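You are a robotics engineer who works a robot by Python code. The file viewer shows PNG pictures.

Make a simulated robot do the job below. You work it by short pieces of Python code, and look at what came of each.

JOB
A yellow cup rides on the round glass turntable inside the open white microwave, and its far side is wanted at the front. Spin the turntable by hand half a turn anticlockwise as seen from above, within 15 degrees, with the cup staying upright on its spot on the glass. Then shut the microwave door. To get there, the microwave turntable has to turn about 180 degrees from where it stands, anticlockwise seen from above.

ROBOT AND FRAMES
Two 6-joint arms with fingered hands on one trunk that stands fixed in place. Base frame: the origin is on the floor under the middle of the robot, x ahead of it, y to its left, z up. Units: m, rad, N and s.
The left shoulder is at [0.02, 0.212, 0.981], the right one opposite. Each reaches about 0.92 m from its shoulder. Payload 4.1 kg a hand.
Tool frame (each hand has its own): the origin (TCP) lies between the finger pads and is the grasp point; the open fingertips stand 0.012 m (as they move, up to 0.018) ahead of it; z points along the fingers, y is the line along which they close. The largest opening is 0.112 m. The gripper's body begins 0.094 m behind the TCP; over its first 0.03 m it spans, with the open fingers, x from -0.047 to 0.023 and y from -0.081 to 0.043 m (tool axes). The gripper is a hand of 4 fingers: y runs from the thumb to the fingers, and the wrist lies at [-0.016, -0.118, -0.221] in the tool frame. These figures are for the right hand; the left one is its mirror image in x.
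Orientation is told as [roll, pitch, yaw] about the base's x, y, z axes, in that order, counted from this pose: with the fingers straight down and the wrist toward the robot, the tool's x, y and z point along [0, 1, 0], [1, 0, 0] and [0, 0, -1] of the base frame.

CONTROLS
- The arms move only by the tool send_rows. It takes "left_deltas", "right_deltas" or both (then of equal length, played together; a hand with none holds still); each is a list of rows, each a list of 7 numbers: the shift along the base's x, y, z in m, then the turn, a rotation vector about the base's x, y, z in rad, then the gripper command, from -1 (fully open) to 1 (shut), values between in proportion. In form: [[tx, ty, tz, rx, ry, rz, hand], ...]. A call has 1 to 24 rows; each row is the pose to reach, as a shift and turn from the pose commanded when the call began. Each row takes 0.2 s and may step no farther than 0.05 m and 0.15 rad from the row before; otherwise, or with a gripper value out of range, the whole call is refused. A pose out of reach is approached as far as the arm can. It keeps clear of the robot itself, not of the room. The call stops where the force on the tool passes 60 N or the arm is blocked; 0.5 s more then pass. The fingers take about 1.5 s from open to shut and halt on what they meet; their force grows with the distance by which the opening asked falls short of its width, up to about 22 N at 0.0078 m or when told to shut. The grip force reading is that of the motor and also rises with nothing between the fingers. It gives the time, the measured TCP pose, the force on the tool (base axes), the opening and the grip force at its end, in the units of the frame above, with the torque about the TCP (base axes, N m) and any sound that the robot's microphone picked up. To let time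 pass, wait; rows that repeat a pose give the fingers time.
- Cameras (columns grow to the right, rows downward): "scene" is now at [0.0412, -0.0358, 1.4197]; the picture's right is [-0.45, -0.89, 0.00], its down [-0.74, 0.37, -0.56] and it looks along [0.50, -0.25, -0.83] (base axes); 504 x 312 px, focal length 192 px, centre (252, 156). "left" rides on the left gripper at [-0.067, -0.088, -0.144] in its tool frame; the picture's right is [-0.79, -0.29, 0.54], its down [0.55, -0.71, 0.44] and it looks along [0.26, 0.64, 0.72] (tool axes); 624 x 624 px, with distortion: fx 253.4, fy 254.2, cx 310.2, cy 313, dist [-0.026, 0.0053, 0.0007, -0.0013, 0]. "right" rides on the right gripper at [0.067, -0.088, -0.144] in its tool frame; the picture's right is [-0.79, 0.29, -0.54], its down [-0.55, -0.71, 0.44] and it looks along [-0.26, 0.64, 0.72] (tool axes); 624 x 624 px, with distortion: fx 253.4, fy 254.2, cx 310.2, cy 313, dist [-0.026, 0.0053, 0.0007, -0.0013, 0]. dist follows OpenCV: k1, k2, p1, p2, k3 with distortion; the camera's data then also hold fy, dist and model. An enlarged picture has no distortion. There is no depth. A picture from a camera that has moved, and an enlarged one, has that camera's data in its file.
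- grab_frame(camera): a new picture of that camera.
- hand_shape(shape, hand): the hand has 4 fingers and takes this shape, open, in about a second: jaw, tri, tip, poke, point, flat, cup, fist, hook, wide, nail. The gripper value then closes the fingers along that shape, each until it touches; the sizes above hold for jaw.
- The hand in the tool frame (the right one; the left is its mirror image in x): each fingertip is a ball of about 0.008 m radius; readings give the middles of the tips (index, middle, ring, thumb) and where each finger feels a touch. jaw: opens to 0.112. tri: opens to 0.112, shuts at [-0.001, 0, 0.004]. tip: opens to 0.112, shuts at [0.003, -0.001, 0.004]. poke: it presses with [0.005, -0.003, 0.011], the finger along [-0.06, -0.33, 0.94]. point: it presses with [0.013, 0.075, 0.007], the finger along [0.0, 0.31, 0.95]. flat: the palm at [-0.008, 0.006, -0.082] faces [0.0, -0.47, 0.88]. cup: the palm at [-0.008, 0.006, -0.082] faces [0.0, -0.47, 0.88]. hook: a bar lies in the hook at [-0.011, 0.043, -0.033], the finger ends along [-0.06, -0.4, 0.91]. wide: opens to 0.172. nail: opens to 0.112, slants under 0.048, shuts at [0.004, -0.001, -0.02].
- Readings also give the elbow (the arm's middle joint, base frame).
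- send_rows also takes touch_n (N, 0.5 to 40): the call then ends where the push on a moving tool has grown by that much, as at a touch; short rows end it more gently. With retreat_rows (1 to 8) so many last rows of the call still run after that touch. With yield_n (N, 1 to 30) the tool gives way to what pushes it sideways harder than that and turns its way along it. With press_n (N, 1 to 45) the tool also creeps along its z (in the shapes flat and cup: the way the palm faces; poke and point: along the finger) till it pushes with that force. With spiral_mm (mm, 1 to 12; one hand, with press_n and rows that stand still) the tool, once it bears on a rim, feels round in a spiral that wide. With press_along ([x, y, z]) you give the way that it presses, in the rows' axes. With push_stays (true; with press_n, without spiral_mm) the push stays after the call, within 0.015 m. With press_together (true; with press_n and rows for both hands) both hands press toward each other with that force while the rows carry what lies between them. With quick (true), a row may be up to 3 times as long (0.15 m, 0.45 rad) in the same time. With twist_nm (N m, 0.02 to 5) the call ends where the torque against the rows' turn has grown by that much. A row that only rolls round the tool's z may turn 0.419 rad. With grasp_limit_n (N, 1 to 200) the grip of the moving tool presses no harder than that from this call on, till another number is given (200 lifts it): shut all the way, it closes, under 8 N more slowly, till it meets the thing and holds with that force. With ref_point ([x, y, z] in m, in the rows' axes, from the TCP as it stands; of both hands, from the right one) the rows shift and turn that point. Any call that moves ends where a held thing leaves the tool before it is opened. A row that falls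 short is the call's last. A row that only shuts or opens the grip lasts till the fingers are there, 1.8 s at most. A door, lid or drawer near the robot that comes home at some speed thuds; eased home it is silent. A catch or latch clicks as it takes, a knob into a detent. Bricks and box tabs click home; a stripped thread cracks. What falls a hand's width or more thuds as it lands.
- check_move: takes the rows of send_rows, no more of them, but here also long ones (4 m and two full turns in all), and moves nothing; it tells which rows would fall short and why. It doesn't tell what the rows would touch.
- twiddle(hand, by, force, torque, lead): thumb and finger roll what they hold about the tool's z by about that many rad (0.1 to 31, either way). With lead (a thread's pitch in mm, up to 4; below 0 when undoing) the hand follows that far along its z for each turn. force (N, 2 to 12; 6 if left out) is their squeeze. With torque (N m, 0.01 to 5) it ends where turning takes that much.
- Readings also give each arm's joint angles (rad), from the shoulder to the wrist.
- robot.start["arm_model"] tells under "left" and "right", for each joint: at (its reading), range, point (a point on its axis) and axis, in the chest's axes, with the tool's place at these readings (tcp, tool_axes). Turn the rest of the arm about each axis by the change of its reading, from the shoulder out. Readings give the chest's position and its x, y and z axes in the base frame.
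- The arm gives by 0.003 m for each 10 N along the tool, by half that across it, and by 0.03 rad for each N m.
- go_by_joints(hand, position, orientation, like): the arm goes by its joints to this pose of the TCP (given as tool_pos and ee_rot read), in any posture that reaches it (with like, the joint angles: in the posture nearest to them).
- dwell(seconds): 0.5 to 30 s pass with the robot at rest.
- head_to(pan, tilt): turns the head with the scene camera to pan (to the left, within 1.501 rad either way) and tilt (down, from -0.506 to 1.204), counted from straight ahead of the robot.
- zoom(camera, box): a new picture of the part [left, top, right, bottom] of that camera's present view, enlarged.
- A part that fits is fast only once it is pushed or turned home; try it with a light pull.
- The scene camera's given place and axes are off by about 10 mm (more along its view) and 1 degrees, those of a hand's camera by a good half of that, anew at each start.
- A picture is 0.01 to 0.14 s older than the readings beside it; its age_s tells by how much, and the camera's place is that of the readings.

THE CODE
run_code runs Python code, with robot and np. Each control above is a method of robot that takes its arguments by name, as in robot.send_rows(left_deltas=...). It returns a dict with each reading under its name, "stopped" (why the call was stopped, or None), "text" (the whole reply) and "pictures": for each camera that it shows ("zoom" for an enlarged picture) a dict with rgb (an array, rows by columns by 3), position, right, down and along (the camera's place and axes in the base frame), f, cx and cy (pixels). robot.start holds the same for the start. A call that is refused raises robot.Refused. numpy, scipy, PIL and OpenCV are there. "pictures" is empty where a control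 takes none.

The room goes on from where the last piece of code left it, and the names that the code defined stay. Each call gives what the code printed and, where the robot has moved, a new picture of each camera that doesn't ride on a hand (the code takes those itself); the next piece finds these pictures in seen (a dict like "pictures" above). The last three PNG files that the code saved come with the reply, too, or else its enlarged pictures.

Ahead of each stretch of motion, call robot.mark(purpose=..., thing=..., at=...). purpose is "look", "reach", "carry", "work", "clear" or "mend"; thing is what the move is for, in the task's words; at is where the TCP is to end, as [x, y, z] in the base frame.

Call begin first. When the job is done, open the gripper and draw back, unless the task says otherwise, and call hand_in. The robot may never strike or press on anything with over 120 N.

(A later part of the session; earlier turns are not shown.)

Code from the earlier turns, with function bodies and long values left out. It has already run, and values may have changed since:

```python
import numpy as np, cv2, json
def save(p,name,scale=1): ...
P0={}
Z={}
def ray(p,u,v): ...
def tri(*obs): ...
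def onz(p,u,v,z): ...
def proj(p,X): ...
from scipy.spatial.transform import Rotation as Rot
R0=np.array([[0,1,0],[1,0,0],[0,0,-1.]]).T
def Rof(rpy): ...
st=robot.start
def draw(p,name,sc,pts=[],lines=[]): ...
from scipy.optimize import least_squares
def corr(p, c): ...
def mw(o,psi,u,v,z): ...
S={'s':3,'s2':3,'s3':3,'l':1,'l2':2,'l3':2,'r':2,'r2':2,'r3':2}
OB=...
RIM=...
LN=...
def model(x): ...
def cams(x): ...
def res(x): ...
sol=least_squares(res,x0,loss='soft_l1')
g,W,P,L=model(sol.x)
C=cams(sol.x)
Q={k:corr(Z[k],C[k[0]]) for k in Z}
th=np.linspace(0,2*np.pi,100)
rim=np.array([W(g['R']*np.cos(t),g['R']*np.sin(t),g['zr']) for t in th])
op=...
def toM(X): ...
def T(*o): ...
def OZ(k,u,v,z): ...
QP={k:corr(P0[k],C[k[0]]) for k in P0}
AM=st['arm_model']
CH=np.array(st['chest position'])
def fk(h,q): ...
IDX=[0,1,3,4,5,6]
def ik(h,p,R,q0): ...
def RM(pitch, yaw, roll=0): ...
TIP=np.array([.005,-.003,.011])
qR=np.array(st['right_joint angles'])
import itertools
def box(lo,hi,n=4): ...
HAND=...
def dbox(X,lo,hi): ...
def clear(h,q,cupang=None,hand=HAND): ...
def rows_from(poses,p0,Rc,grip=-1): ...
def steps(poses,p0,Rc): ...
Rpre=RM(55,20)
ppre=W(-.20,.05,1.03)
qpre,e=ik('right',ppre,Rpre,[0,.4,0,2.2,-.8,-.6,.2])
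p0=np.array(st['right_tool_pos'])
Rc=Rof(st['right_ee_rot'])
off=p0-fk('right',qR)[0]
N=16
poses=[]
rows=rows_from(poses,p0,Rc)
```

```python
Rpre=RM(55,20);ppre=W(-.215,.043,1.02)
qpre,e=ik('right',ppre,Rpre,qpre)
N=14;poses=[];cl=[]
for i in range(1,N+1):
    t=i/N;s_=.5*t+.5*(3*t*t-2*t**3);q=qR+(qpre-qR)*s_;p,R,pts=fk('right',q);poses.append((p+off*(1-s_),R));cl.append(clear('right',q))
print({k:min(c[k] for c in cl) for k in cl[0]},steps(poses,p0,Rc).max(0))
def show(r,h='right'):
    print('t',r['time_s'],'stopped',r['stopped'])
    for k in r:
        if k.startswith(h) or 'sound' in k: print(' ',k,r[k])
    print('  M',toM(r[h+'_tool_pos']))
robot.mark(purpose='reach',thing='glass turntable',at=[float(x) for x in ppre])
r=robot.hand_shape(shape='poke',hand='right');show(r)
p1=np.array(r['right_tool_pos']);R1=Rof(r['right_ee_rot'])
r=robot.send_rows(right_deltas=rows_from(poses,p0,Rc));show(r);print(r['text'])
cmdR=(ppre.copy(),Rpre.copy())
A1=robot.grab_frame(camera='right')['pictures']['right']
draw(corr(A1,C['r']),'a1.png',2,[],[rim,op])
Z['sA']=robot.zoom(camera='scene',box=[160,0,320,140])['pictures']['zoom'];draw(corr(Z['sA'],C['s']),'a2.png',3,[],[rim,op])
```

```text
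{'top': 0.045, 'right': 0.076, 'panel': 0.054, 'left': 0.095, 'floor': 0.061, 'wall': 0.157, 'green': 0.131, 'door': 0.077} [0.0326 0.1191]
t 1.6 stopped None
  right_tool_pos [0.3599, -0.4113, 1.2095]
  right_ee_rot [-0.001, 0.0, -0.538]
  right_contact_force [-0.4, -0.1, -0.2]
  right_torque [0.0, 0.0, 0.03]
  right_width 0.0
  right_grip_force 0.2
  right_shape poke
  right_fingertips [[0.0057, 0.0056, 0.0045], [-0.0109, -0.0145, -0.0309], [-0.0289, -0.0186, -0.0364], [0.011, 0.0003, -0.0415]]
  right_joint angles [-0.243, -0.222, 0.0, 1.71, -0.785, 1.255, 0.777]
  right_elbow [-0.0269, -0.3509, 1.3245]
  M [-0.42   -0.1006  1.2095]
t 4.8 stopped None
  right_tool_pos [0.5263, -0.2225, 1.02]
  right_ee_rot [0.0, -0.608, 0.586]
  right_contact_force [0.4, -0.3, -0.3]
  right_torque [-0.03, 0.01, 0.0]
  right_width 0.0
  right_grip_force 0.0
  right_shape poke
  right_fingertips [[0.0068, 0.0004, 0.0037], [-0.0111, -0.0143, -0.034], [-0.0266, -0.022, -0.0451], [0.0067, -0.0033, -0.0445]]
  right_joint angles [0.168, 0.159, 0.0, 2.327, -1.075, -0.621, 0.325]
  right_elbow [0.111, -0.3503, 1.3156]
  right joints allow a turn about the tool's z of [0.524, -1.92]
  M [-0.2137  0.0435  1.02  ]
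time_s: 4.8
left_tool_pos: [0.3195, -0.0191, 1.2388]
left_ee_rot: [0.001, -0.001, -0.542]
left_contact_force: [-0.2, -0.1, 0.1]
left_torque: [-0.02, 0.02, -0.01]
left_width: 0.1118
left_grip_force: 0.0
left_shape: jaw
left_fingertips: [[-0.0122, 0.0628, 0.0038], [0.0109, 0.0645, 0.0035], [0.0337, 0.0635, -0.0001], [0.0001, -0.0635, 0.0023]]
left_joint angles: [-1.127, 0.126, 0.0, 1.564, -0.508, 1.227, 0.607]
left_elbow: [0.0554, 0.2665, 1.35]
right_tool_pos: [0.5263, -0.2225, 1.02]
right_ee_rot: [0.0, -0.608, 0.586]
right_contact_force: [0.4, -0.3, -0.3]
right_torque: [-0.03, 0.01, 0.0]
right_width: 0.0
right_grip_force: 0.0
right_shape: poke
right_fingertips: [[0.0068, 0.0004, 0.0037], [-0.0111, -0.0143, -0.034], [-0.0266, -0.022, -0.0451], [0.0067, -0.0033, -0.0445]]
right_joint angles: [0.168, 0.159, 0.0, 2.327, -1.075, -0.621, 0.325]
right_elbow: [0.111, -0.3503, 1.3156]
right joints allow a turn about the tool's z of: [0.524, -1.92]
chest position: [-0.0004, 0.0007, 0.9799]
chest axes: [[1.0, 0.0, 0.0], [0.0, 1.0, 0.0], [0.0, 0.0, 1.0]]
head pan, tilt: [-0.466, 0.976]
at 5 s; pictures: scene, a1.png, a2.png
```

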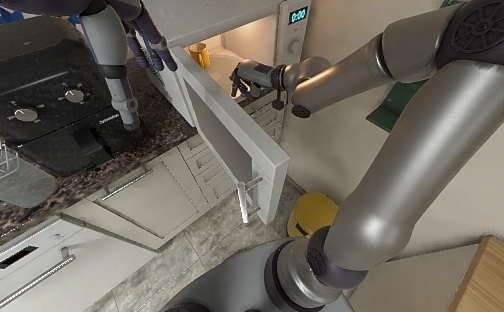

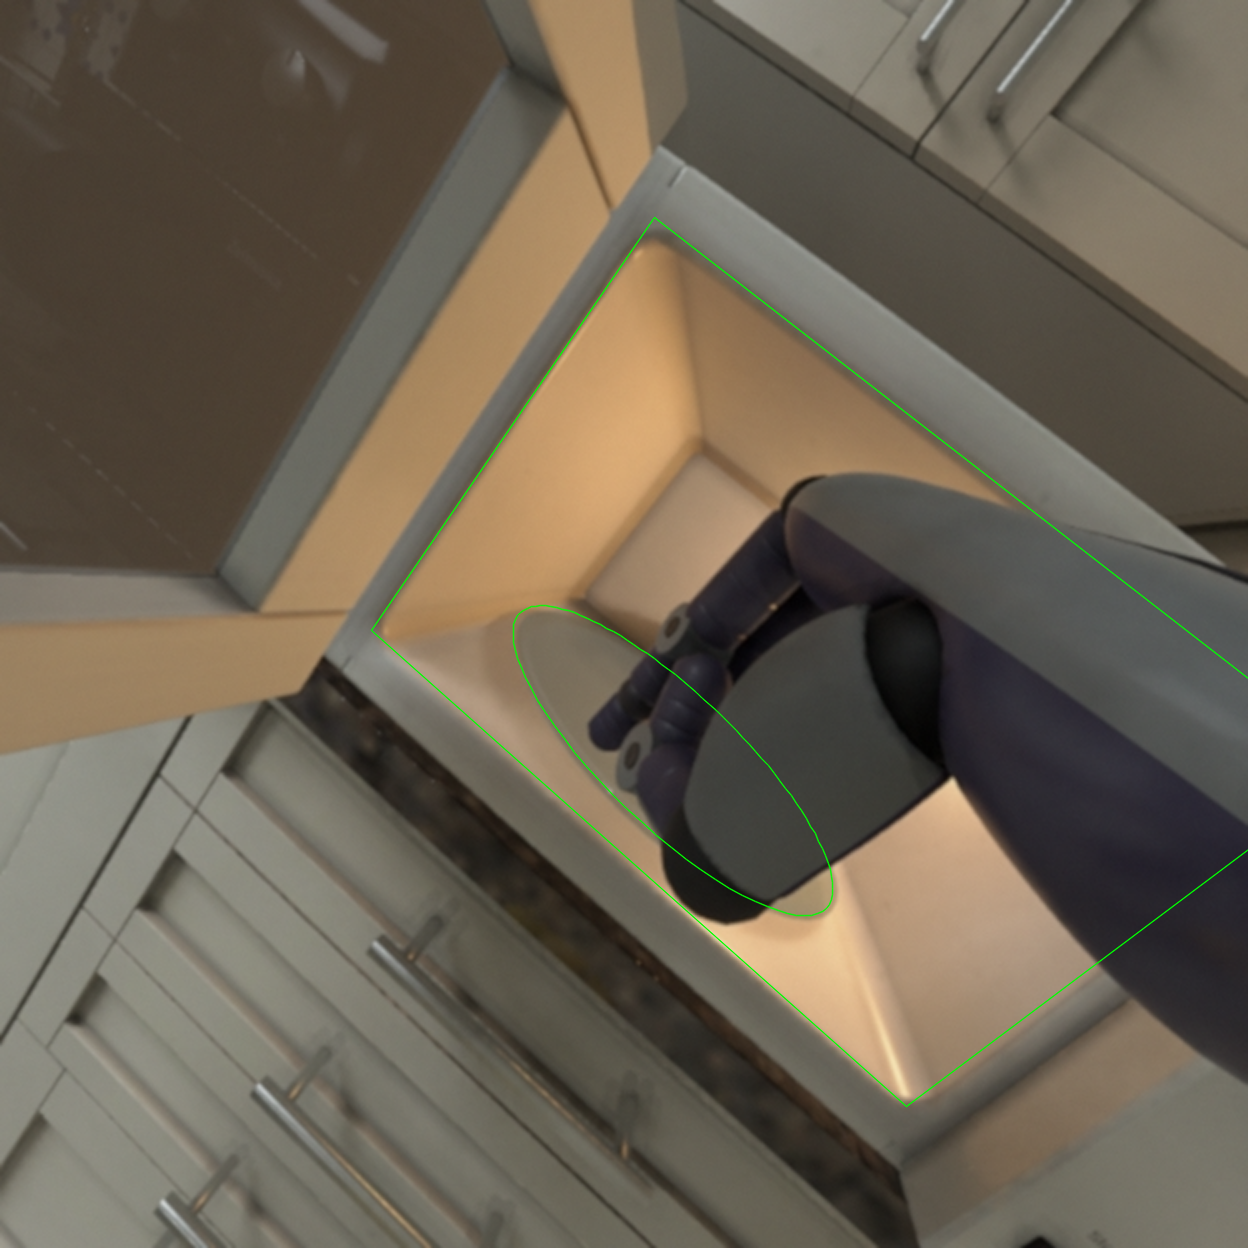

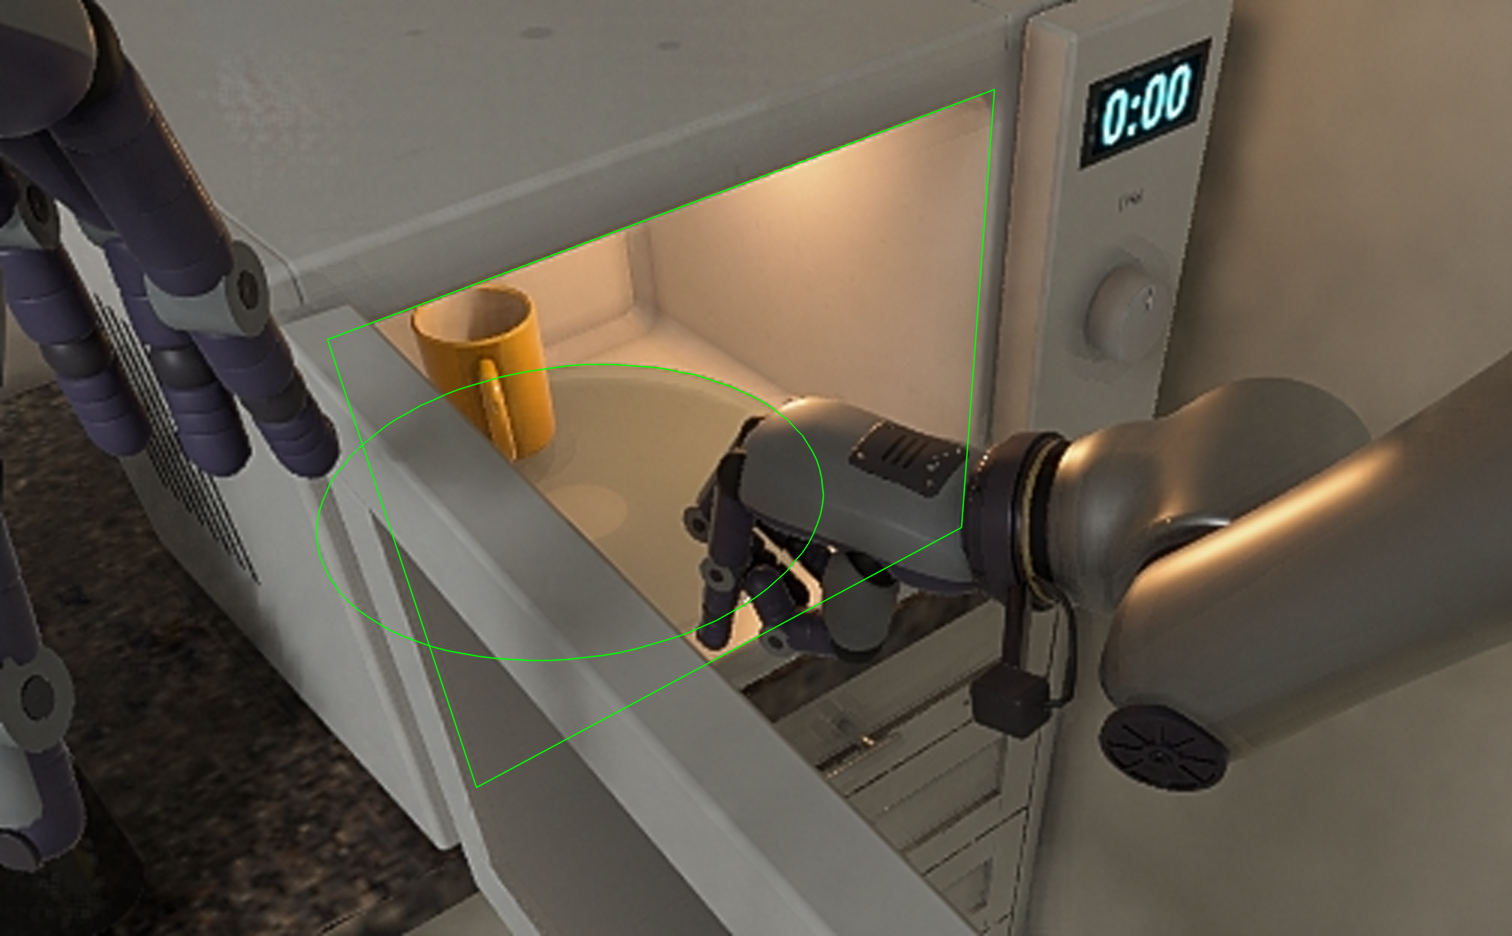

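```python
Z['rB']=robot.zoom(camera='right',box=[170,270,480,570])['pictures']['zoom'];S['rB']=2
Z['sB']=robot.zoom(camera='scene',box=[178,30,262,90])['pictures']['zoom'];S['sB']=3
Z['lB']=robot.zoom(camera='left',box=[255,190,365,290])['pictures']['zoom'];S['lB']=2
Z['rA']=A1;S['rA']=2;S['sA']=3
Q={k:corr(Z[k],C[k[0]]) for k in Z}
for k in['rB','sB','lB']: draw(Q[k],'o'+k+'.png',S[k])
print('thumb IP',T(('sA',776,641),('rA',632,755)))
print('index tip',T(('sA',714,635),('rA',605,733)))
print('index PIP',T(('sA',717,578),('rA',673,628)))
print(toM(np.array(r['right_tool_pos'])+np.array(r['right_fingertips'])@Rof(r['right_ee_rot']).T))
```

```text
thumb IP (array([ 0.4895, -0.2342,  1.0315]), array([-0.2522,  0.0408,  1.0315]), [0.0, 0.0])
index tip (array([ 0.5264, -0.2174,  1.0149]), array([-0.2124,  0.0484,  1.0149]), [0.0004, 0.0004])
index PIP (array([ 0.5067, -0.2155,  1.061 ]), array([-0.2311,  0.055 ,  1.061 ]), [0.0008, 0.0008])
[[-0.2137  0.0507  1.0172]
 [-0.2392  0.0225  1.0397]
 [-0.2459  0.0036  1.0445]
 [-0.2424  0.0402  1.0546]]
at 5 s; pictures: orB.png, osB.png, olB.png
```

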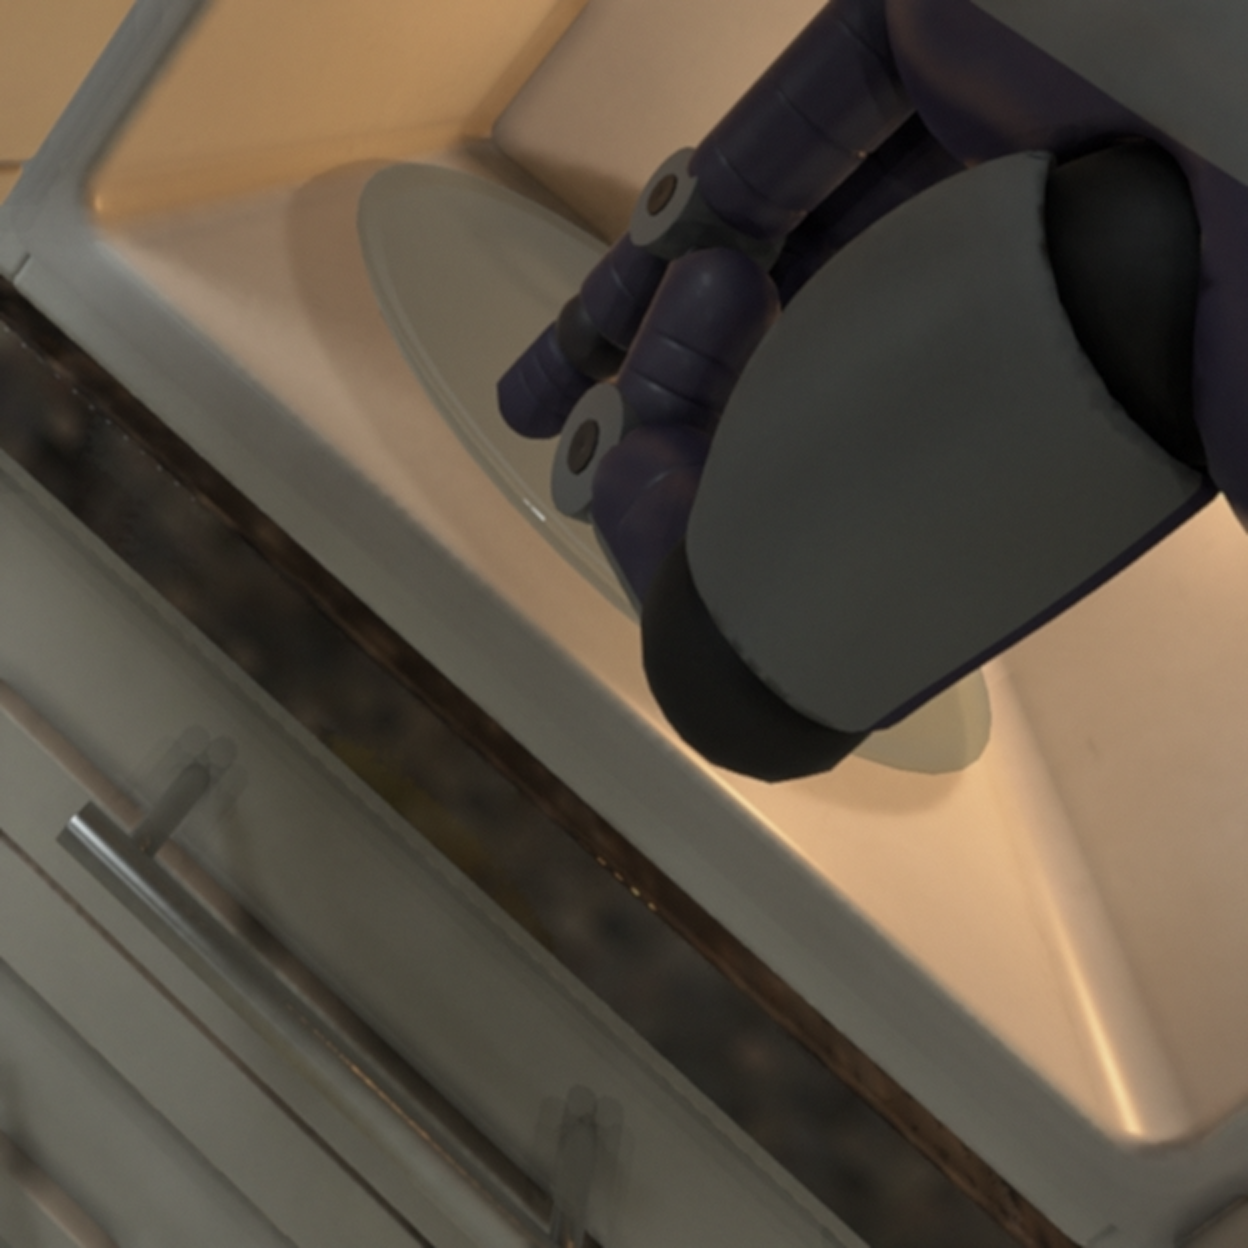

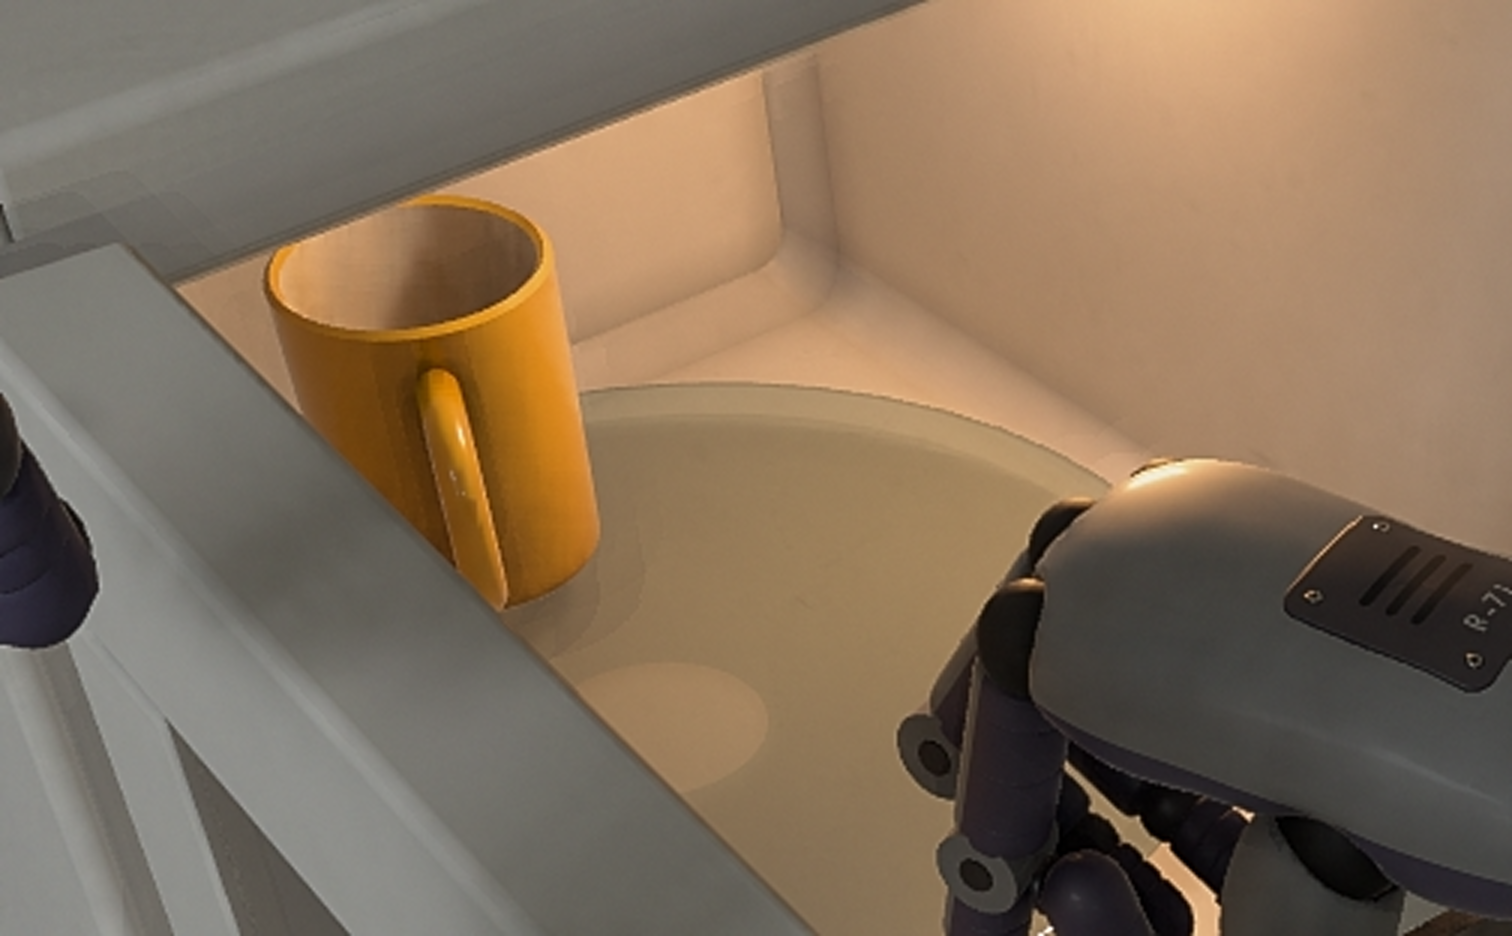

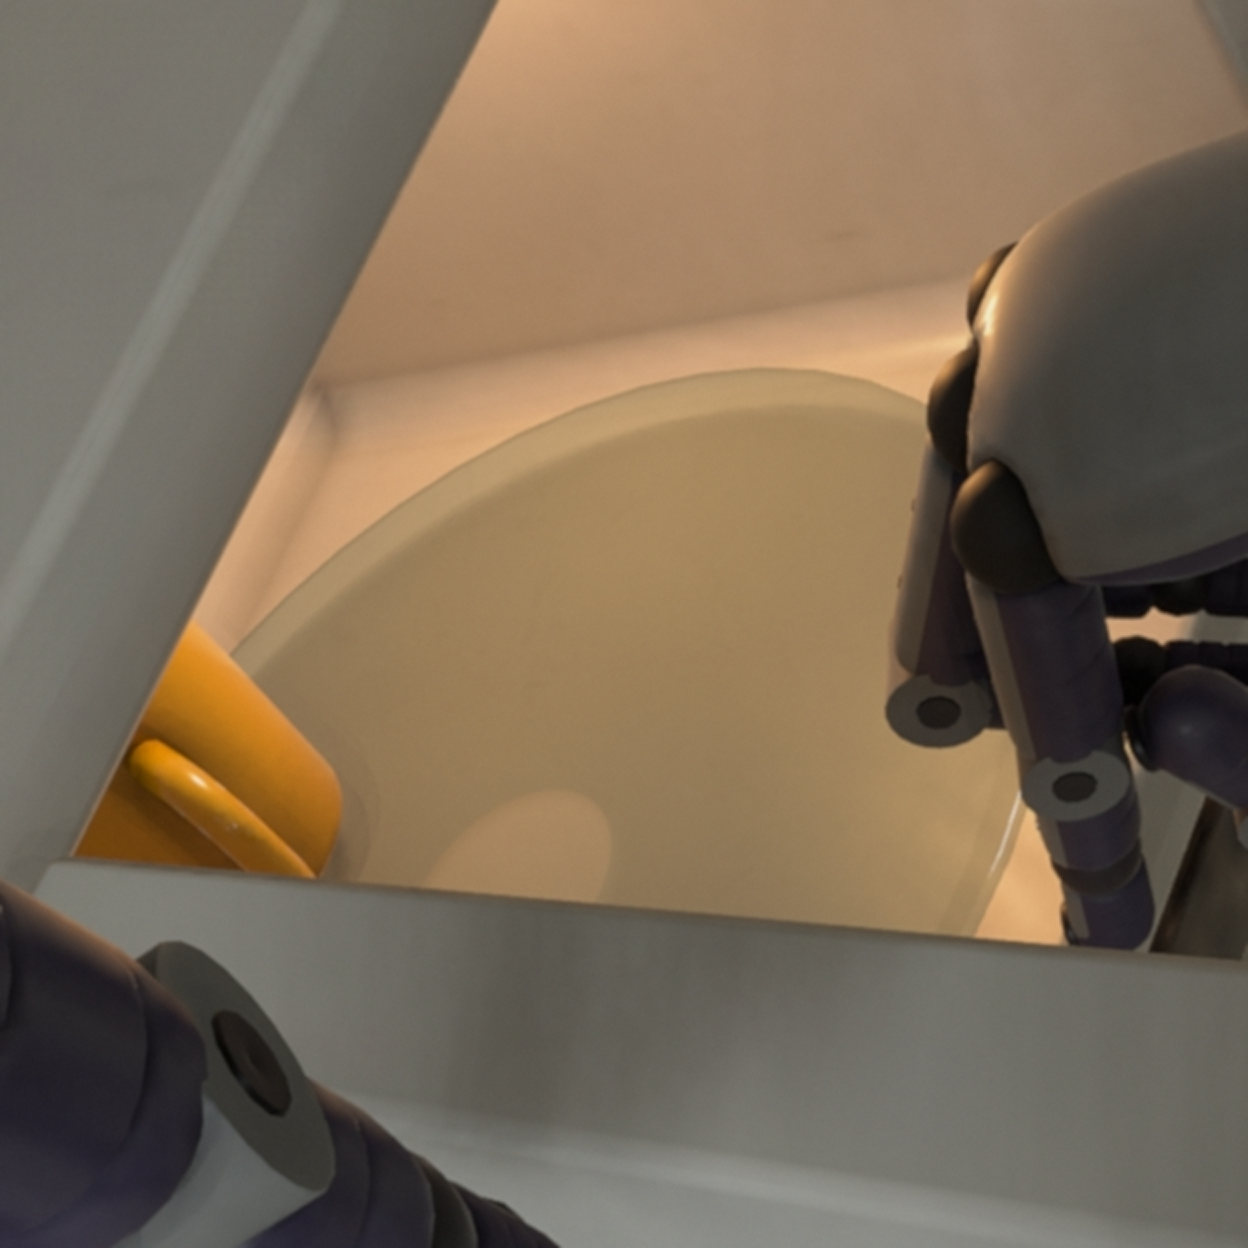

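```python
RIM['rB']=[(600,244),(540,204),(470,175),(410,164),(372,180),(358,220),(372,285),(410,360),(460,440),(520,510),(600,592),(860,757),(930,773),(975,760),(991,715)]
RIM['sB']=[(590,392),(700,382),(800,386),(900,399),(1000,428),(1100,478)]
RIM['lB']=[(235,651),(330,559),(450,470),(600,400),(750,368),(850,376),(915,400),(1018,830),(980,925)]
LN+=[('top','rA',700,270),('top','rA',950,460),('bot','rB',130,270),('bot','rB',500,600),('bot','rB',1050,1090),('rt','rA',960,1078),('rt','rA',1090,980),
     ('top','sB',180,286),('top','sB',920,2),('top','lB',497,2),('top','lB',78,852)]
tipNow=np.array(r['right_tool_pos'])+Rof(r['right_ee_rot'])@r['right_fingertips'][0]
_model=model
def model(x):
    g,W,P,L=_model(x);P['Rt']=tipNow;return g,W,P,L
OB+=[('Rt','rB',533,402),('Rt','sA',714,632),('Rt','lB',1108,915)]
sol=least_squares(res,sol.x,loss='soft_l1');g,W,P,L=model(sol.x);C=cams(sol.x)
cov=np.linalg.inv(sol.jac.T@sol.jac)
print({k:(round(float(v),4),round(float(np.sqrt(cov[i,i])),4)) for i,(k,v) in enumerate(g.items())});print({k:v.round(4) for k,v in C.items()});print(np.sqrt(np.mean(sol.fun**2)))
Q={k:corr(Z[k],C[k[0]]) for k in Z}
rim=np.array([W(g['R']*np.cos(t),g['R']*np.sin(t),g['zr']) for t in th])
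op=np.array([W(g['uf'],v,z) for v,z in[(g['cr'],g['cb']),(g['cr'],g['ct']),(-g['cr'],g['ct']),(-g['cr'],g['cb']),(g['cr'],g['cb'])]])
# cup: top rim (scene) + base (right camera at the start)
CT=[(264,280),(290,319),(350,341),(420,340),(490,319),(540,281),(554,250),(535,217),(490,199),(440,195)]
CB=[(470,397),(520,414),(580,422),(630,413),(650,392)]
def f(x):
    o=[np.linalg.norm(toM(onz(Q['sB'],u/3,v/3,x[3]))[:2]-x[:2])-x[2] for u,v in CT]
    o+=[np.linalg.norm(toM(onz(Q['r2'],u/2,v/2,x[4]))[:2]-x[:2])-x[2]+.001 for u,v in CB]
    o+=[np.linalg.norm(toM(onz(Q['sB'],u/3,v/3,x[4]))[:2]-x[:2])-x[2]+.001 for u,v in [(520,604),(565,585),(597,550)]]
    return np.array(o)
cs=least_squares(f,[.09,0,.036,1.045,.963]);cup0=cs.x;print('cup',cup0,np.abs(cs.fun).max(),np.degrees(np.arctan2(cup0[1],cup0[0])))
print('handle',T(('sB',438,378),('r2',428,190),('lB',150,762)))
def circ(c,r_,z): return np.array([W(c[0]+r_*np.cos(t),c[1]+r_*np.sin(t),z) for t in th])
for k in['rB','sB']: draw(Q[k],'o'+k+'.png',S[k],[tipNow],[rim,op,circ(cup0,cup0[2],cup0[3]),circ(cup0,cup0[2],cup0[4])])
TIPC=np.array([.0065,.001,.004])
def stroke_pose(a,yaw,z,r_=.12,pitch=60):
    R=RM(pitch,yaw);tip=W(r_*np.cos(np.radians(a)),r_*np.sin(np.radians(a)),z);return tip-R@TIPC,R
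q=np.array(r['right_joint angles'])
for a,yaw in[(122,22),(130,20),(155,14),(180,8),(205,2),(225,-3),(232,-5)]:
    p,R=stroke_pose(a,yaw,.97);q,e=ik('right',p,R,q);print(a,q.round(2),clear('right',q,a-52))
```

```text
{'cx': (0.7489, 0.0026), 'cy': (-0.217, 0.0013), 'psi': (0.2336, 0.0064), 'zr': (0.9629, 0.0014), 'R': (0.1502, 0.0011), 'up': (-0.1955, 0.0026), 'dl': (-0.1947, 0.0022), 'dr': (-0.2778, 0.0024), 'dt': (1.177, 0.0011), 'db': (1.143, 0.0012), 'pl': (-0.1815, 0.0024), 'pr': (-0.2892, 0.0027), 'pt': (1.197, 0.0012), 'pb': (0.9264, 0.0027), 'b1': (-0.2135, 0.0021), 'b2': (-0.258, 0.0023), 'bz': (0.9595, 0.002), 'uf': (-0.1609, 0.0024), 'cr': (-0.1693, 0.0019), 'ct': (1.1719, 0.0011), 'cb': (0.948, 0.002), 'zh': (0.9531, 0.0023)}
{'s': array([ 0.0059, -0.0132,  0.0035,  0.0105,  0.0001,  0.0106]), 'l': array([ 0.0051,  0.0073, -0.0004,  0.004 , -0.0016,  0.0015]), 'r': array([ 0.0045,  0.0092, -0.0108, -0.0034, -0.0005,  0.0037])}
0.546220350421896
cup [ 0.086  -0.002   0.0363  1.0363  0.965 ] 0.0010555026571273593 -1.3035279598795684
handle (array([ 0.7978, -0.1922,  1.0246]), array([0.0533, 0.0128, 1.0246]), [0.0014, 0.0005, 0.0012])
122 [-0.03  0.56  0.    1.87 -1.   -0.42  0.38] {'top': 0.054, 'right': 0.139, 'panel': 0.132, 'left': 0.036, 'floor': 0.009, 'wall': 0.274, 'green': 0.21, 'door': 0.039, 'cup': 0.017}
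130 [-0.03  0.53  0.    1.92 -0.91 -0.42  0.3 ] {'top': 0.054, 'right': 0.145, 'panel': 0.133, 'left': 0.047, 'floor': 0.009, 'wall': 0.271, 'green': 0.209, 'door': 0.045, 'cup': 0.024}
155 [ 0.01  0.44  0.    2.01 -0.73 -0.42  0.15] {'top': 0.054, 'right': 0.135, 'panel': 0.128, 'left': 0.09, 'floor': 0.009, 'wall': 0.251, 'green': 0.201, 'door': 0.055, 'cup': 0.028}
180 [ 0.08  0.42  0.    2.01 -0.67 -0.41  0.11] {'top': 0.054, 'right': 0.101, 'panel': 0.099, 'left': 0.141, 'floor': 0.009, 'wall': 0.222, 'green': 0.181, 'door': 0.062, 'cup': 0.025}
205 [ 0.13  0.45  0.    1.91 -0.61 -0.37  0.09] {'top': 0.054, 'right': 0.056, 'panel': 0.063, 'left': 0.16, 'floor': 0.009, 'wall': 0.194, 'green': 0.166, 'door': 0.062, 'cup': 0.035}
225 [ 0.13  0.51  0.    1.77 -0.5  -0.3   0.03] {'top': 0.054, 'right': 0.023, 'panel': 0.036, 'left': 0.171, 'floor': 0.009, 'wall': 0.178, 'green': 0.165, 'door': 0.058, 'cup': 0.039}
232 [ 0.12  0.54  0.    1.7  -0.42 -0.26 -0.03] {'top': 0.054, 'right': 0.014, 'panel': 0.03, 'left': 0.173, 'floor': 0.009, 'wall': 0.172, 'green': 0.169, 'door': 0.056, 'cup': 0.036}
at 5 s; pictures: orB.png, osB.png
```

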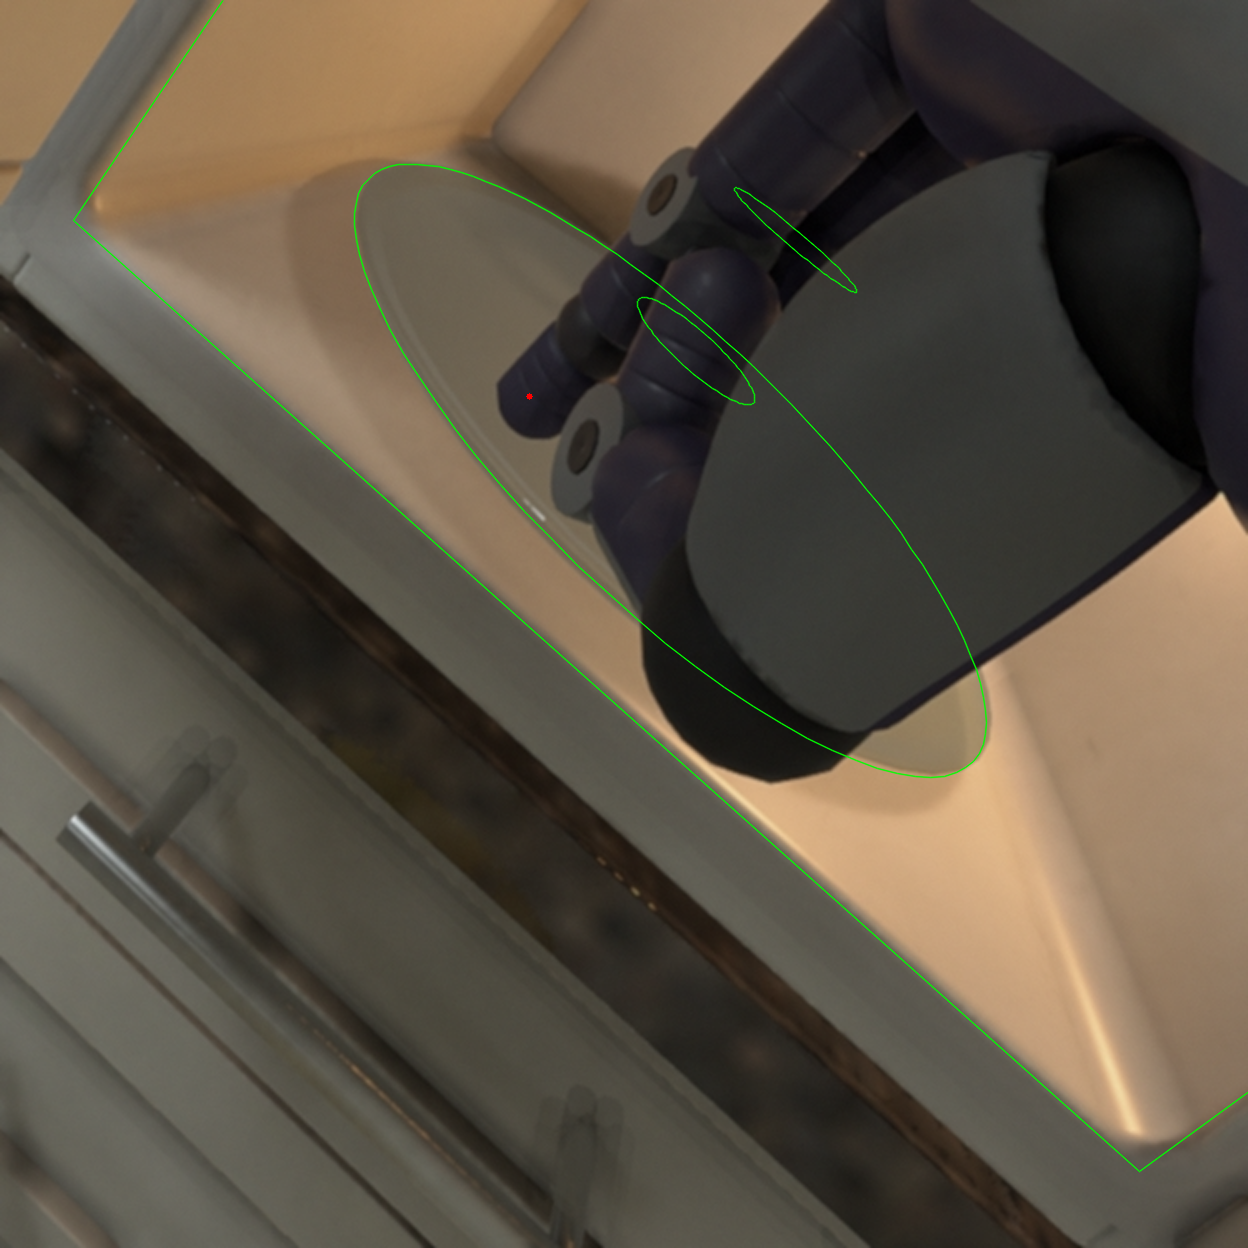

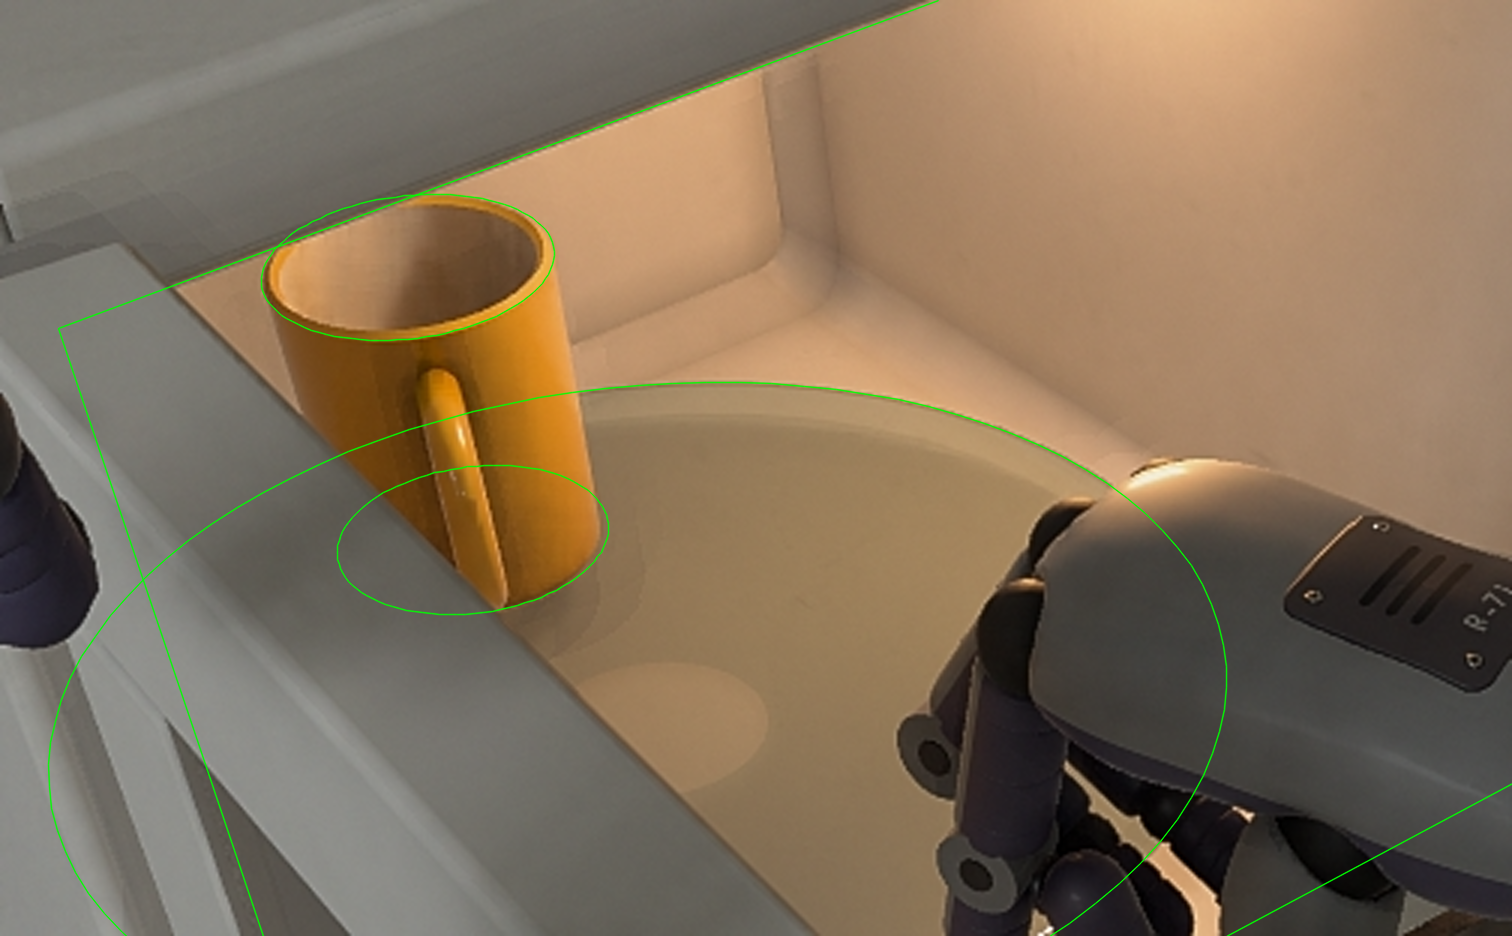

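```python
from scipy.spatial.transform import Slerp
from scipy.interpolate import CubicSpline
def interpR(Ra,Rb,t): return Slerp([0,1],Rot.from_matrix([Ra,Rb]))(t).as_matrix()
RS=.125;A0,Y0=116,24
pe,Re=stroke_pose(A0,Y0,.980,RS)
pa,Ra=cmdR
mid=pe+[0,0,.022]+(pa-pe)*[.25,.25,0]
N=9;poses=[];q=np.array(r['right_joint angles']);cl=[]
for i in range(1,N+1):
    t=i/N;s_=.3*t+.7*(3*t*t-2*t**3)
    p=(1-s_)**2*pa+2*s_*(1-s_)*mid+s_**2*pe;R=interpR(Ra,Re,s_);poses.append((p,R));q,e=ik('right',p,R,q);cl.append(clear('right',q,0))
mc={k:min(c[k] for c in cl) for k in cl[0]};print(mc,steps(poses,pa,Ra).max(0),q)
assert mc['left']>.02 and mc['door']>.02 and mc['top']>.03
robot.mark(purpose='reach',thing='glass turntable',at=[float(x) for x in pe-[0,0,.012]])
r=robot.send_rows(right_deltas=rows_from(poses,pa,Ra));show(r)
assert r['stopped'] is None
r=robot.send_rows(right_deltas=[[0,0,-.004*i,0,0,0,-1] for i in range(1,7)],touch_n=2);show(r)
def tipM(r): return toM(np.array(r['right_tool_pos'])+Rof(r['right_ee_rot'])@r['right_fingertips'][0])
print('tip',tipM(r))
def look(tag):
    a=robot.grab_frame(camera='right')['pictures']['right'];draw(corr(a,C['r']),tag+'r.png',2,[],[rim])
    b=robot.zoom(camera='scene',box=[170,15,300,110])['pictures']['zoom'];draw(corr(b,C['s']),tag+'s.png',3,[],[rim]);return corr(a,C['r']),corr(b,C['s'])
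B1=look('b')
```

```text
{'top': 0.021, 'right': 0.137, 'panel': 0.133, 'left': 0.025, 'floor': 0.019, 'wall': 0.232, 'green': 0.169, 'door': 0.033, 'cup': 0.089} [0.0293 0.0162] [-0.0371  0.578   0.      1.8223 -1.1272 -0.4143  0.4912]
Traceback (most recent call last):
  File "code13", line 14, in <module>
    assert mc['left']>.02 and mc['door']>.02 and mc['top']>.03
           ^^^^^^^^^^^^^^^^^^^^^^^^^^^^^^^^^^^^^^^^^^^^^^^^^^^
AssertionError
at 5 s; pictures: none, as the robot has not moved
```

```python
RS=.125;A0,Y0=118,24
pe,Re=stroke_pose(A0,Y0,.980,RS)
mid=pe+[0,0,.008]+(pa-pe)*[.55,.55,0]
N=9;poses=[];q=np.array(r['right_joint angles']);cl=[]
for i in range(1,N+1):
    t=i/N;s_=.3*t+.7*(3*t*t-2*t**3)
    p=(1-s_)**2*pa+2*s_*(1-s_)*mid+s_**2*pe;R=interpR(Ra,Re,s_);poses.append((p,R));q,e=ik('right',p,R,q);cl.append(clear('right',q,0));print(toM(p+R@TIPC))
mc={k:min(c[k] for c in cl) for k in cl[0]};print(mc,steps(poses,pa,Ra).max(0),q)
assert mc['left']>.02 and mc['door']>.02 and mc['top']>.028
robot.mark(purpose='reach',thing='glass turntable',at=[float(x) for x in pe-[0,0,.012]])
r=robot.send_rows(right_deltas=rows_from(poses,pa,Ra));show(r)
assert r['stopped'] is None
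r=robot.send_rows(right_deltas=[[0,0,-.004*i,0,0,0,-1] for i in range(1,7)],touch_n=2);show(r)
def tipM(r): return toM(np.array(r['right_tool_pos'])+Rof(r['right_ee_rot'])@r['right_fingertips'][0])
print('tip',tipM(r))
def look(tag):
    a=robot.grab_frame(camera='right')['pictures']['right'];draw(corr(a,C['r']),tag+'r.png',2,[],[rim])
    b=robot.zoom(camera='scene',box=[170,15,300,110])['pictures']['zoom'];draw(corr(b,C['s']),tag+'s.png',3,[],[rim]);return corr(a,C['r']),corr(b,C['s'])
B1=look('b')
```

```text
[-0.2102  0.0558  1.014 ]
[-0.1958  0.061   1.0088]
[-0.1767  0.0679  1.0025]
[-0.1544  0.0759  0.9963]
[-0.1306  0.0845  0.9907]
[-0.1069  0.093   0.9862]
[-0.0856  0.1007  0.983 ]
[-0.0687  0.1068  0.981 ]
[-0.0587  0.1104  0.98  ]
{'top': 0.03, 'right': 0.137, 'panel': 0.131, 'left': 0.027, 'floor': 0.019, 'wall': 0.23, 'green': 0.166, 'door': 0.035, 'cup': 0.091} [0.0261 0.0162] [-0.0322  0.569   0.      1.8355 -1.1255 -0.4192  0.4853]
t 7.1 stopped None
  right_tool_pos [0.6668, -0.129, 0.9829]
  right_ee_rot [0.002, -0.522, 0.651]
  right_contact_force [-0.1, -1.0, -0.4]
  right_torque [0.06, 0.0, -0.04]
  right_width 0.0
  right_grip_force 0.0
  right_shape poke
  right_fingertips [[0.0068, 0.0004, 0.0037], [-0.0111, -0.0143, -0.034], [-0.0266, -0.022, -0.0451], [0.0067, -0.0033, -0.0445]]
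  right_joint angles [-0.038, 0.569, 0.0, 1.838, -1.11, -0.417, 0.475]
  right_elbow [0.2516, -0.3027, 1.2582]
  right joints allow a turn about the tool's z of [0.175, -1.396]
  M [-0.0595  0.1046  0.9829]
t 8.6 stopped stopped in row 5 (right hand): the force on the tool changed by as much as was asked; the commanded pose now lies on the row's line, as far along as the tool got
  right_tool_pos [0.6686, -0.1285, 0.9705]
  right_ee_rot [0.001, -0.524, 0.65]
  right_contact_force [1.2, 0.1, 2.3]
  right_torque [0.02, 0.02, 0.02]
  right_width 0.0
  right_grip_force 0.1
  right_shape poke
  right_fingertips [[0.0068, 0.0004, 0.0037], [-0.0111, -0.0143, -0.034], [-0.0266, -0.022, -0.0451], [0.0067, -0.0033, -0.0445]]
  right_touch [[0.0063, -0.0033, 0.0084], None, None, None]
  right_joint angles [-0.035, 0.586, 0.0, 1.847, -1.063, -0.433, 0.419]
  right_elbow [0.2557, -0.3062, 1.2585]
  right joints allow a turn about the tool's z of [0.175, -1.396]
  M [-0.0577  0.1047  0.9705]
tip [-0.0584  0.1118  0.9675]
at 9 s; pictures: scene, br.png, bs.png
```

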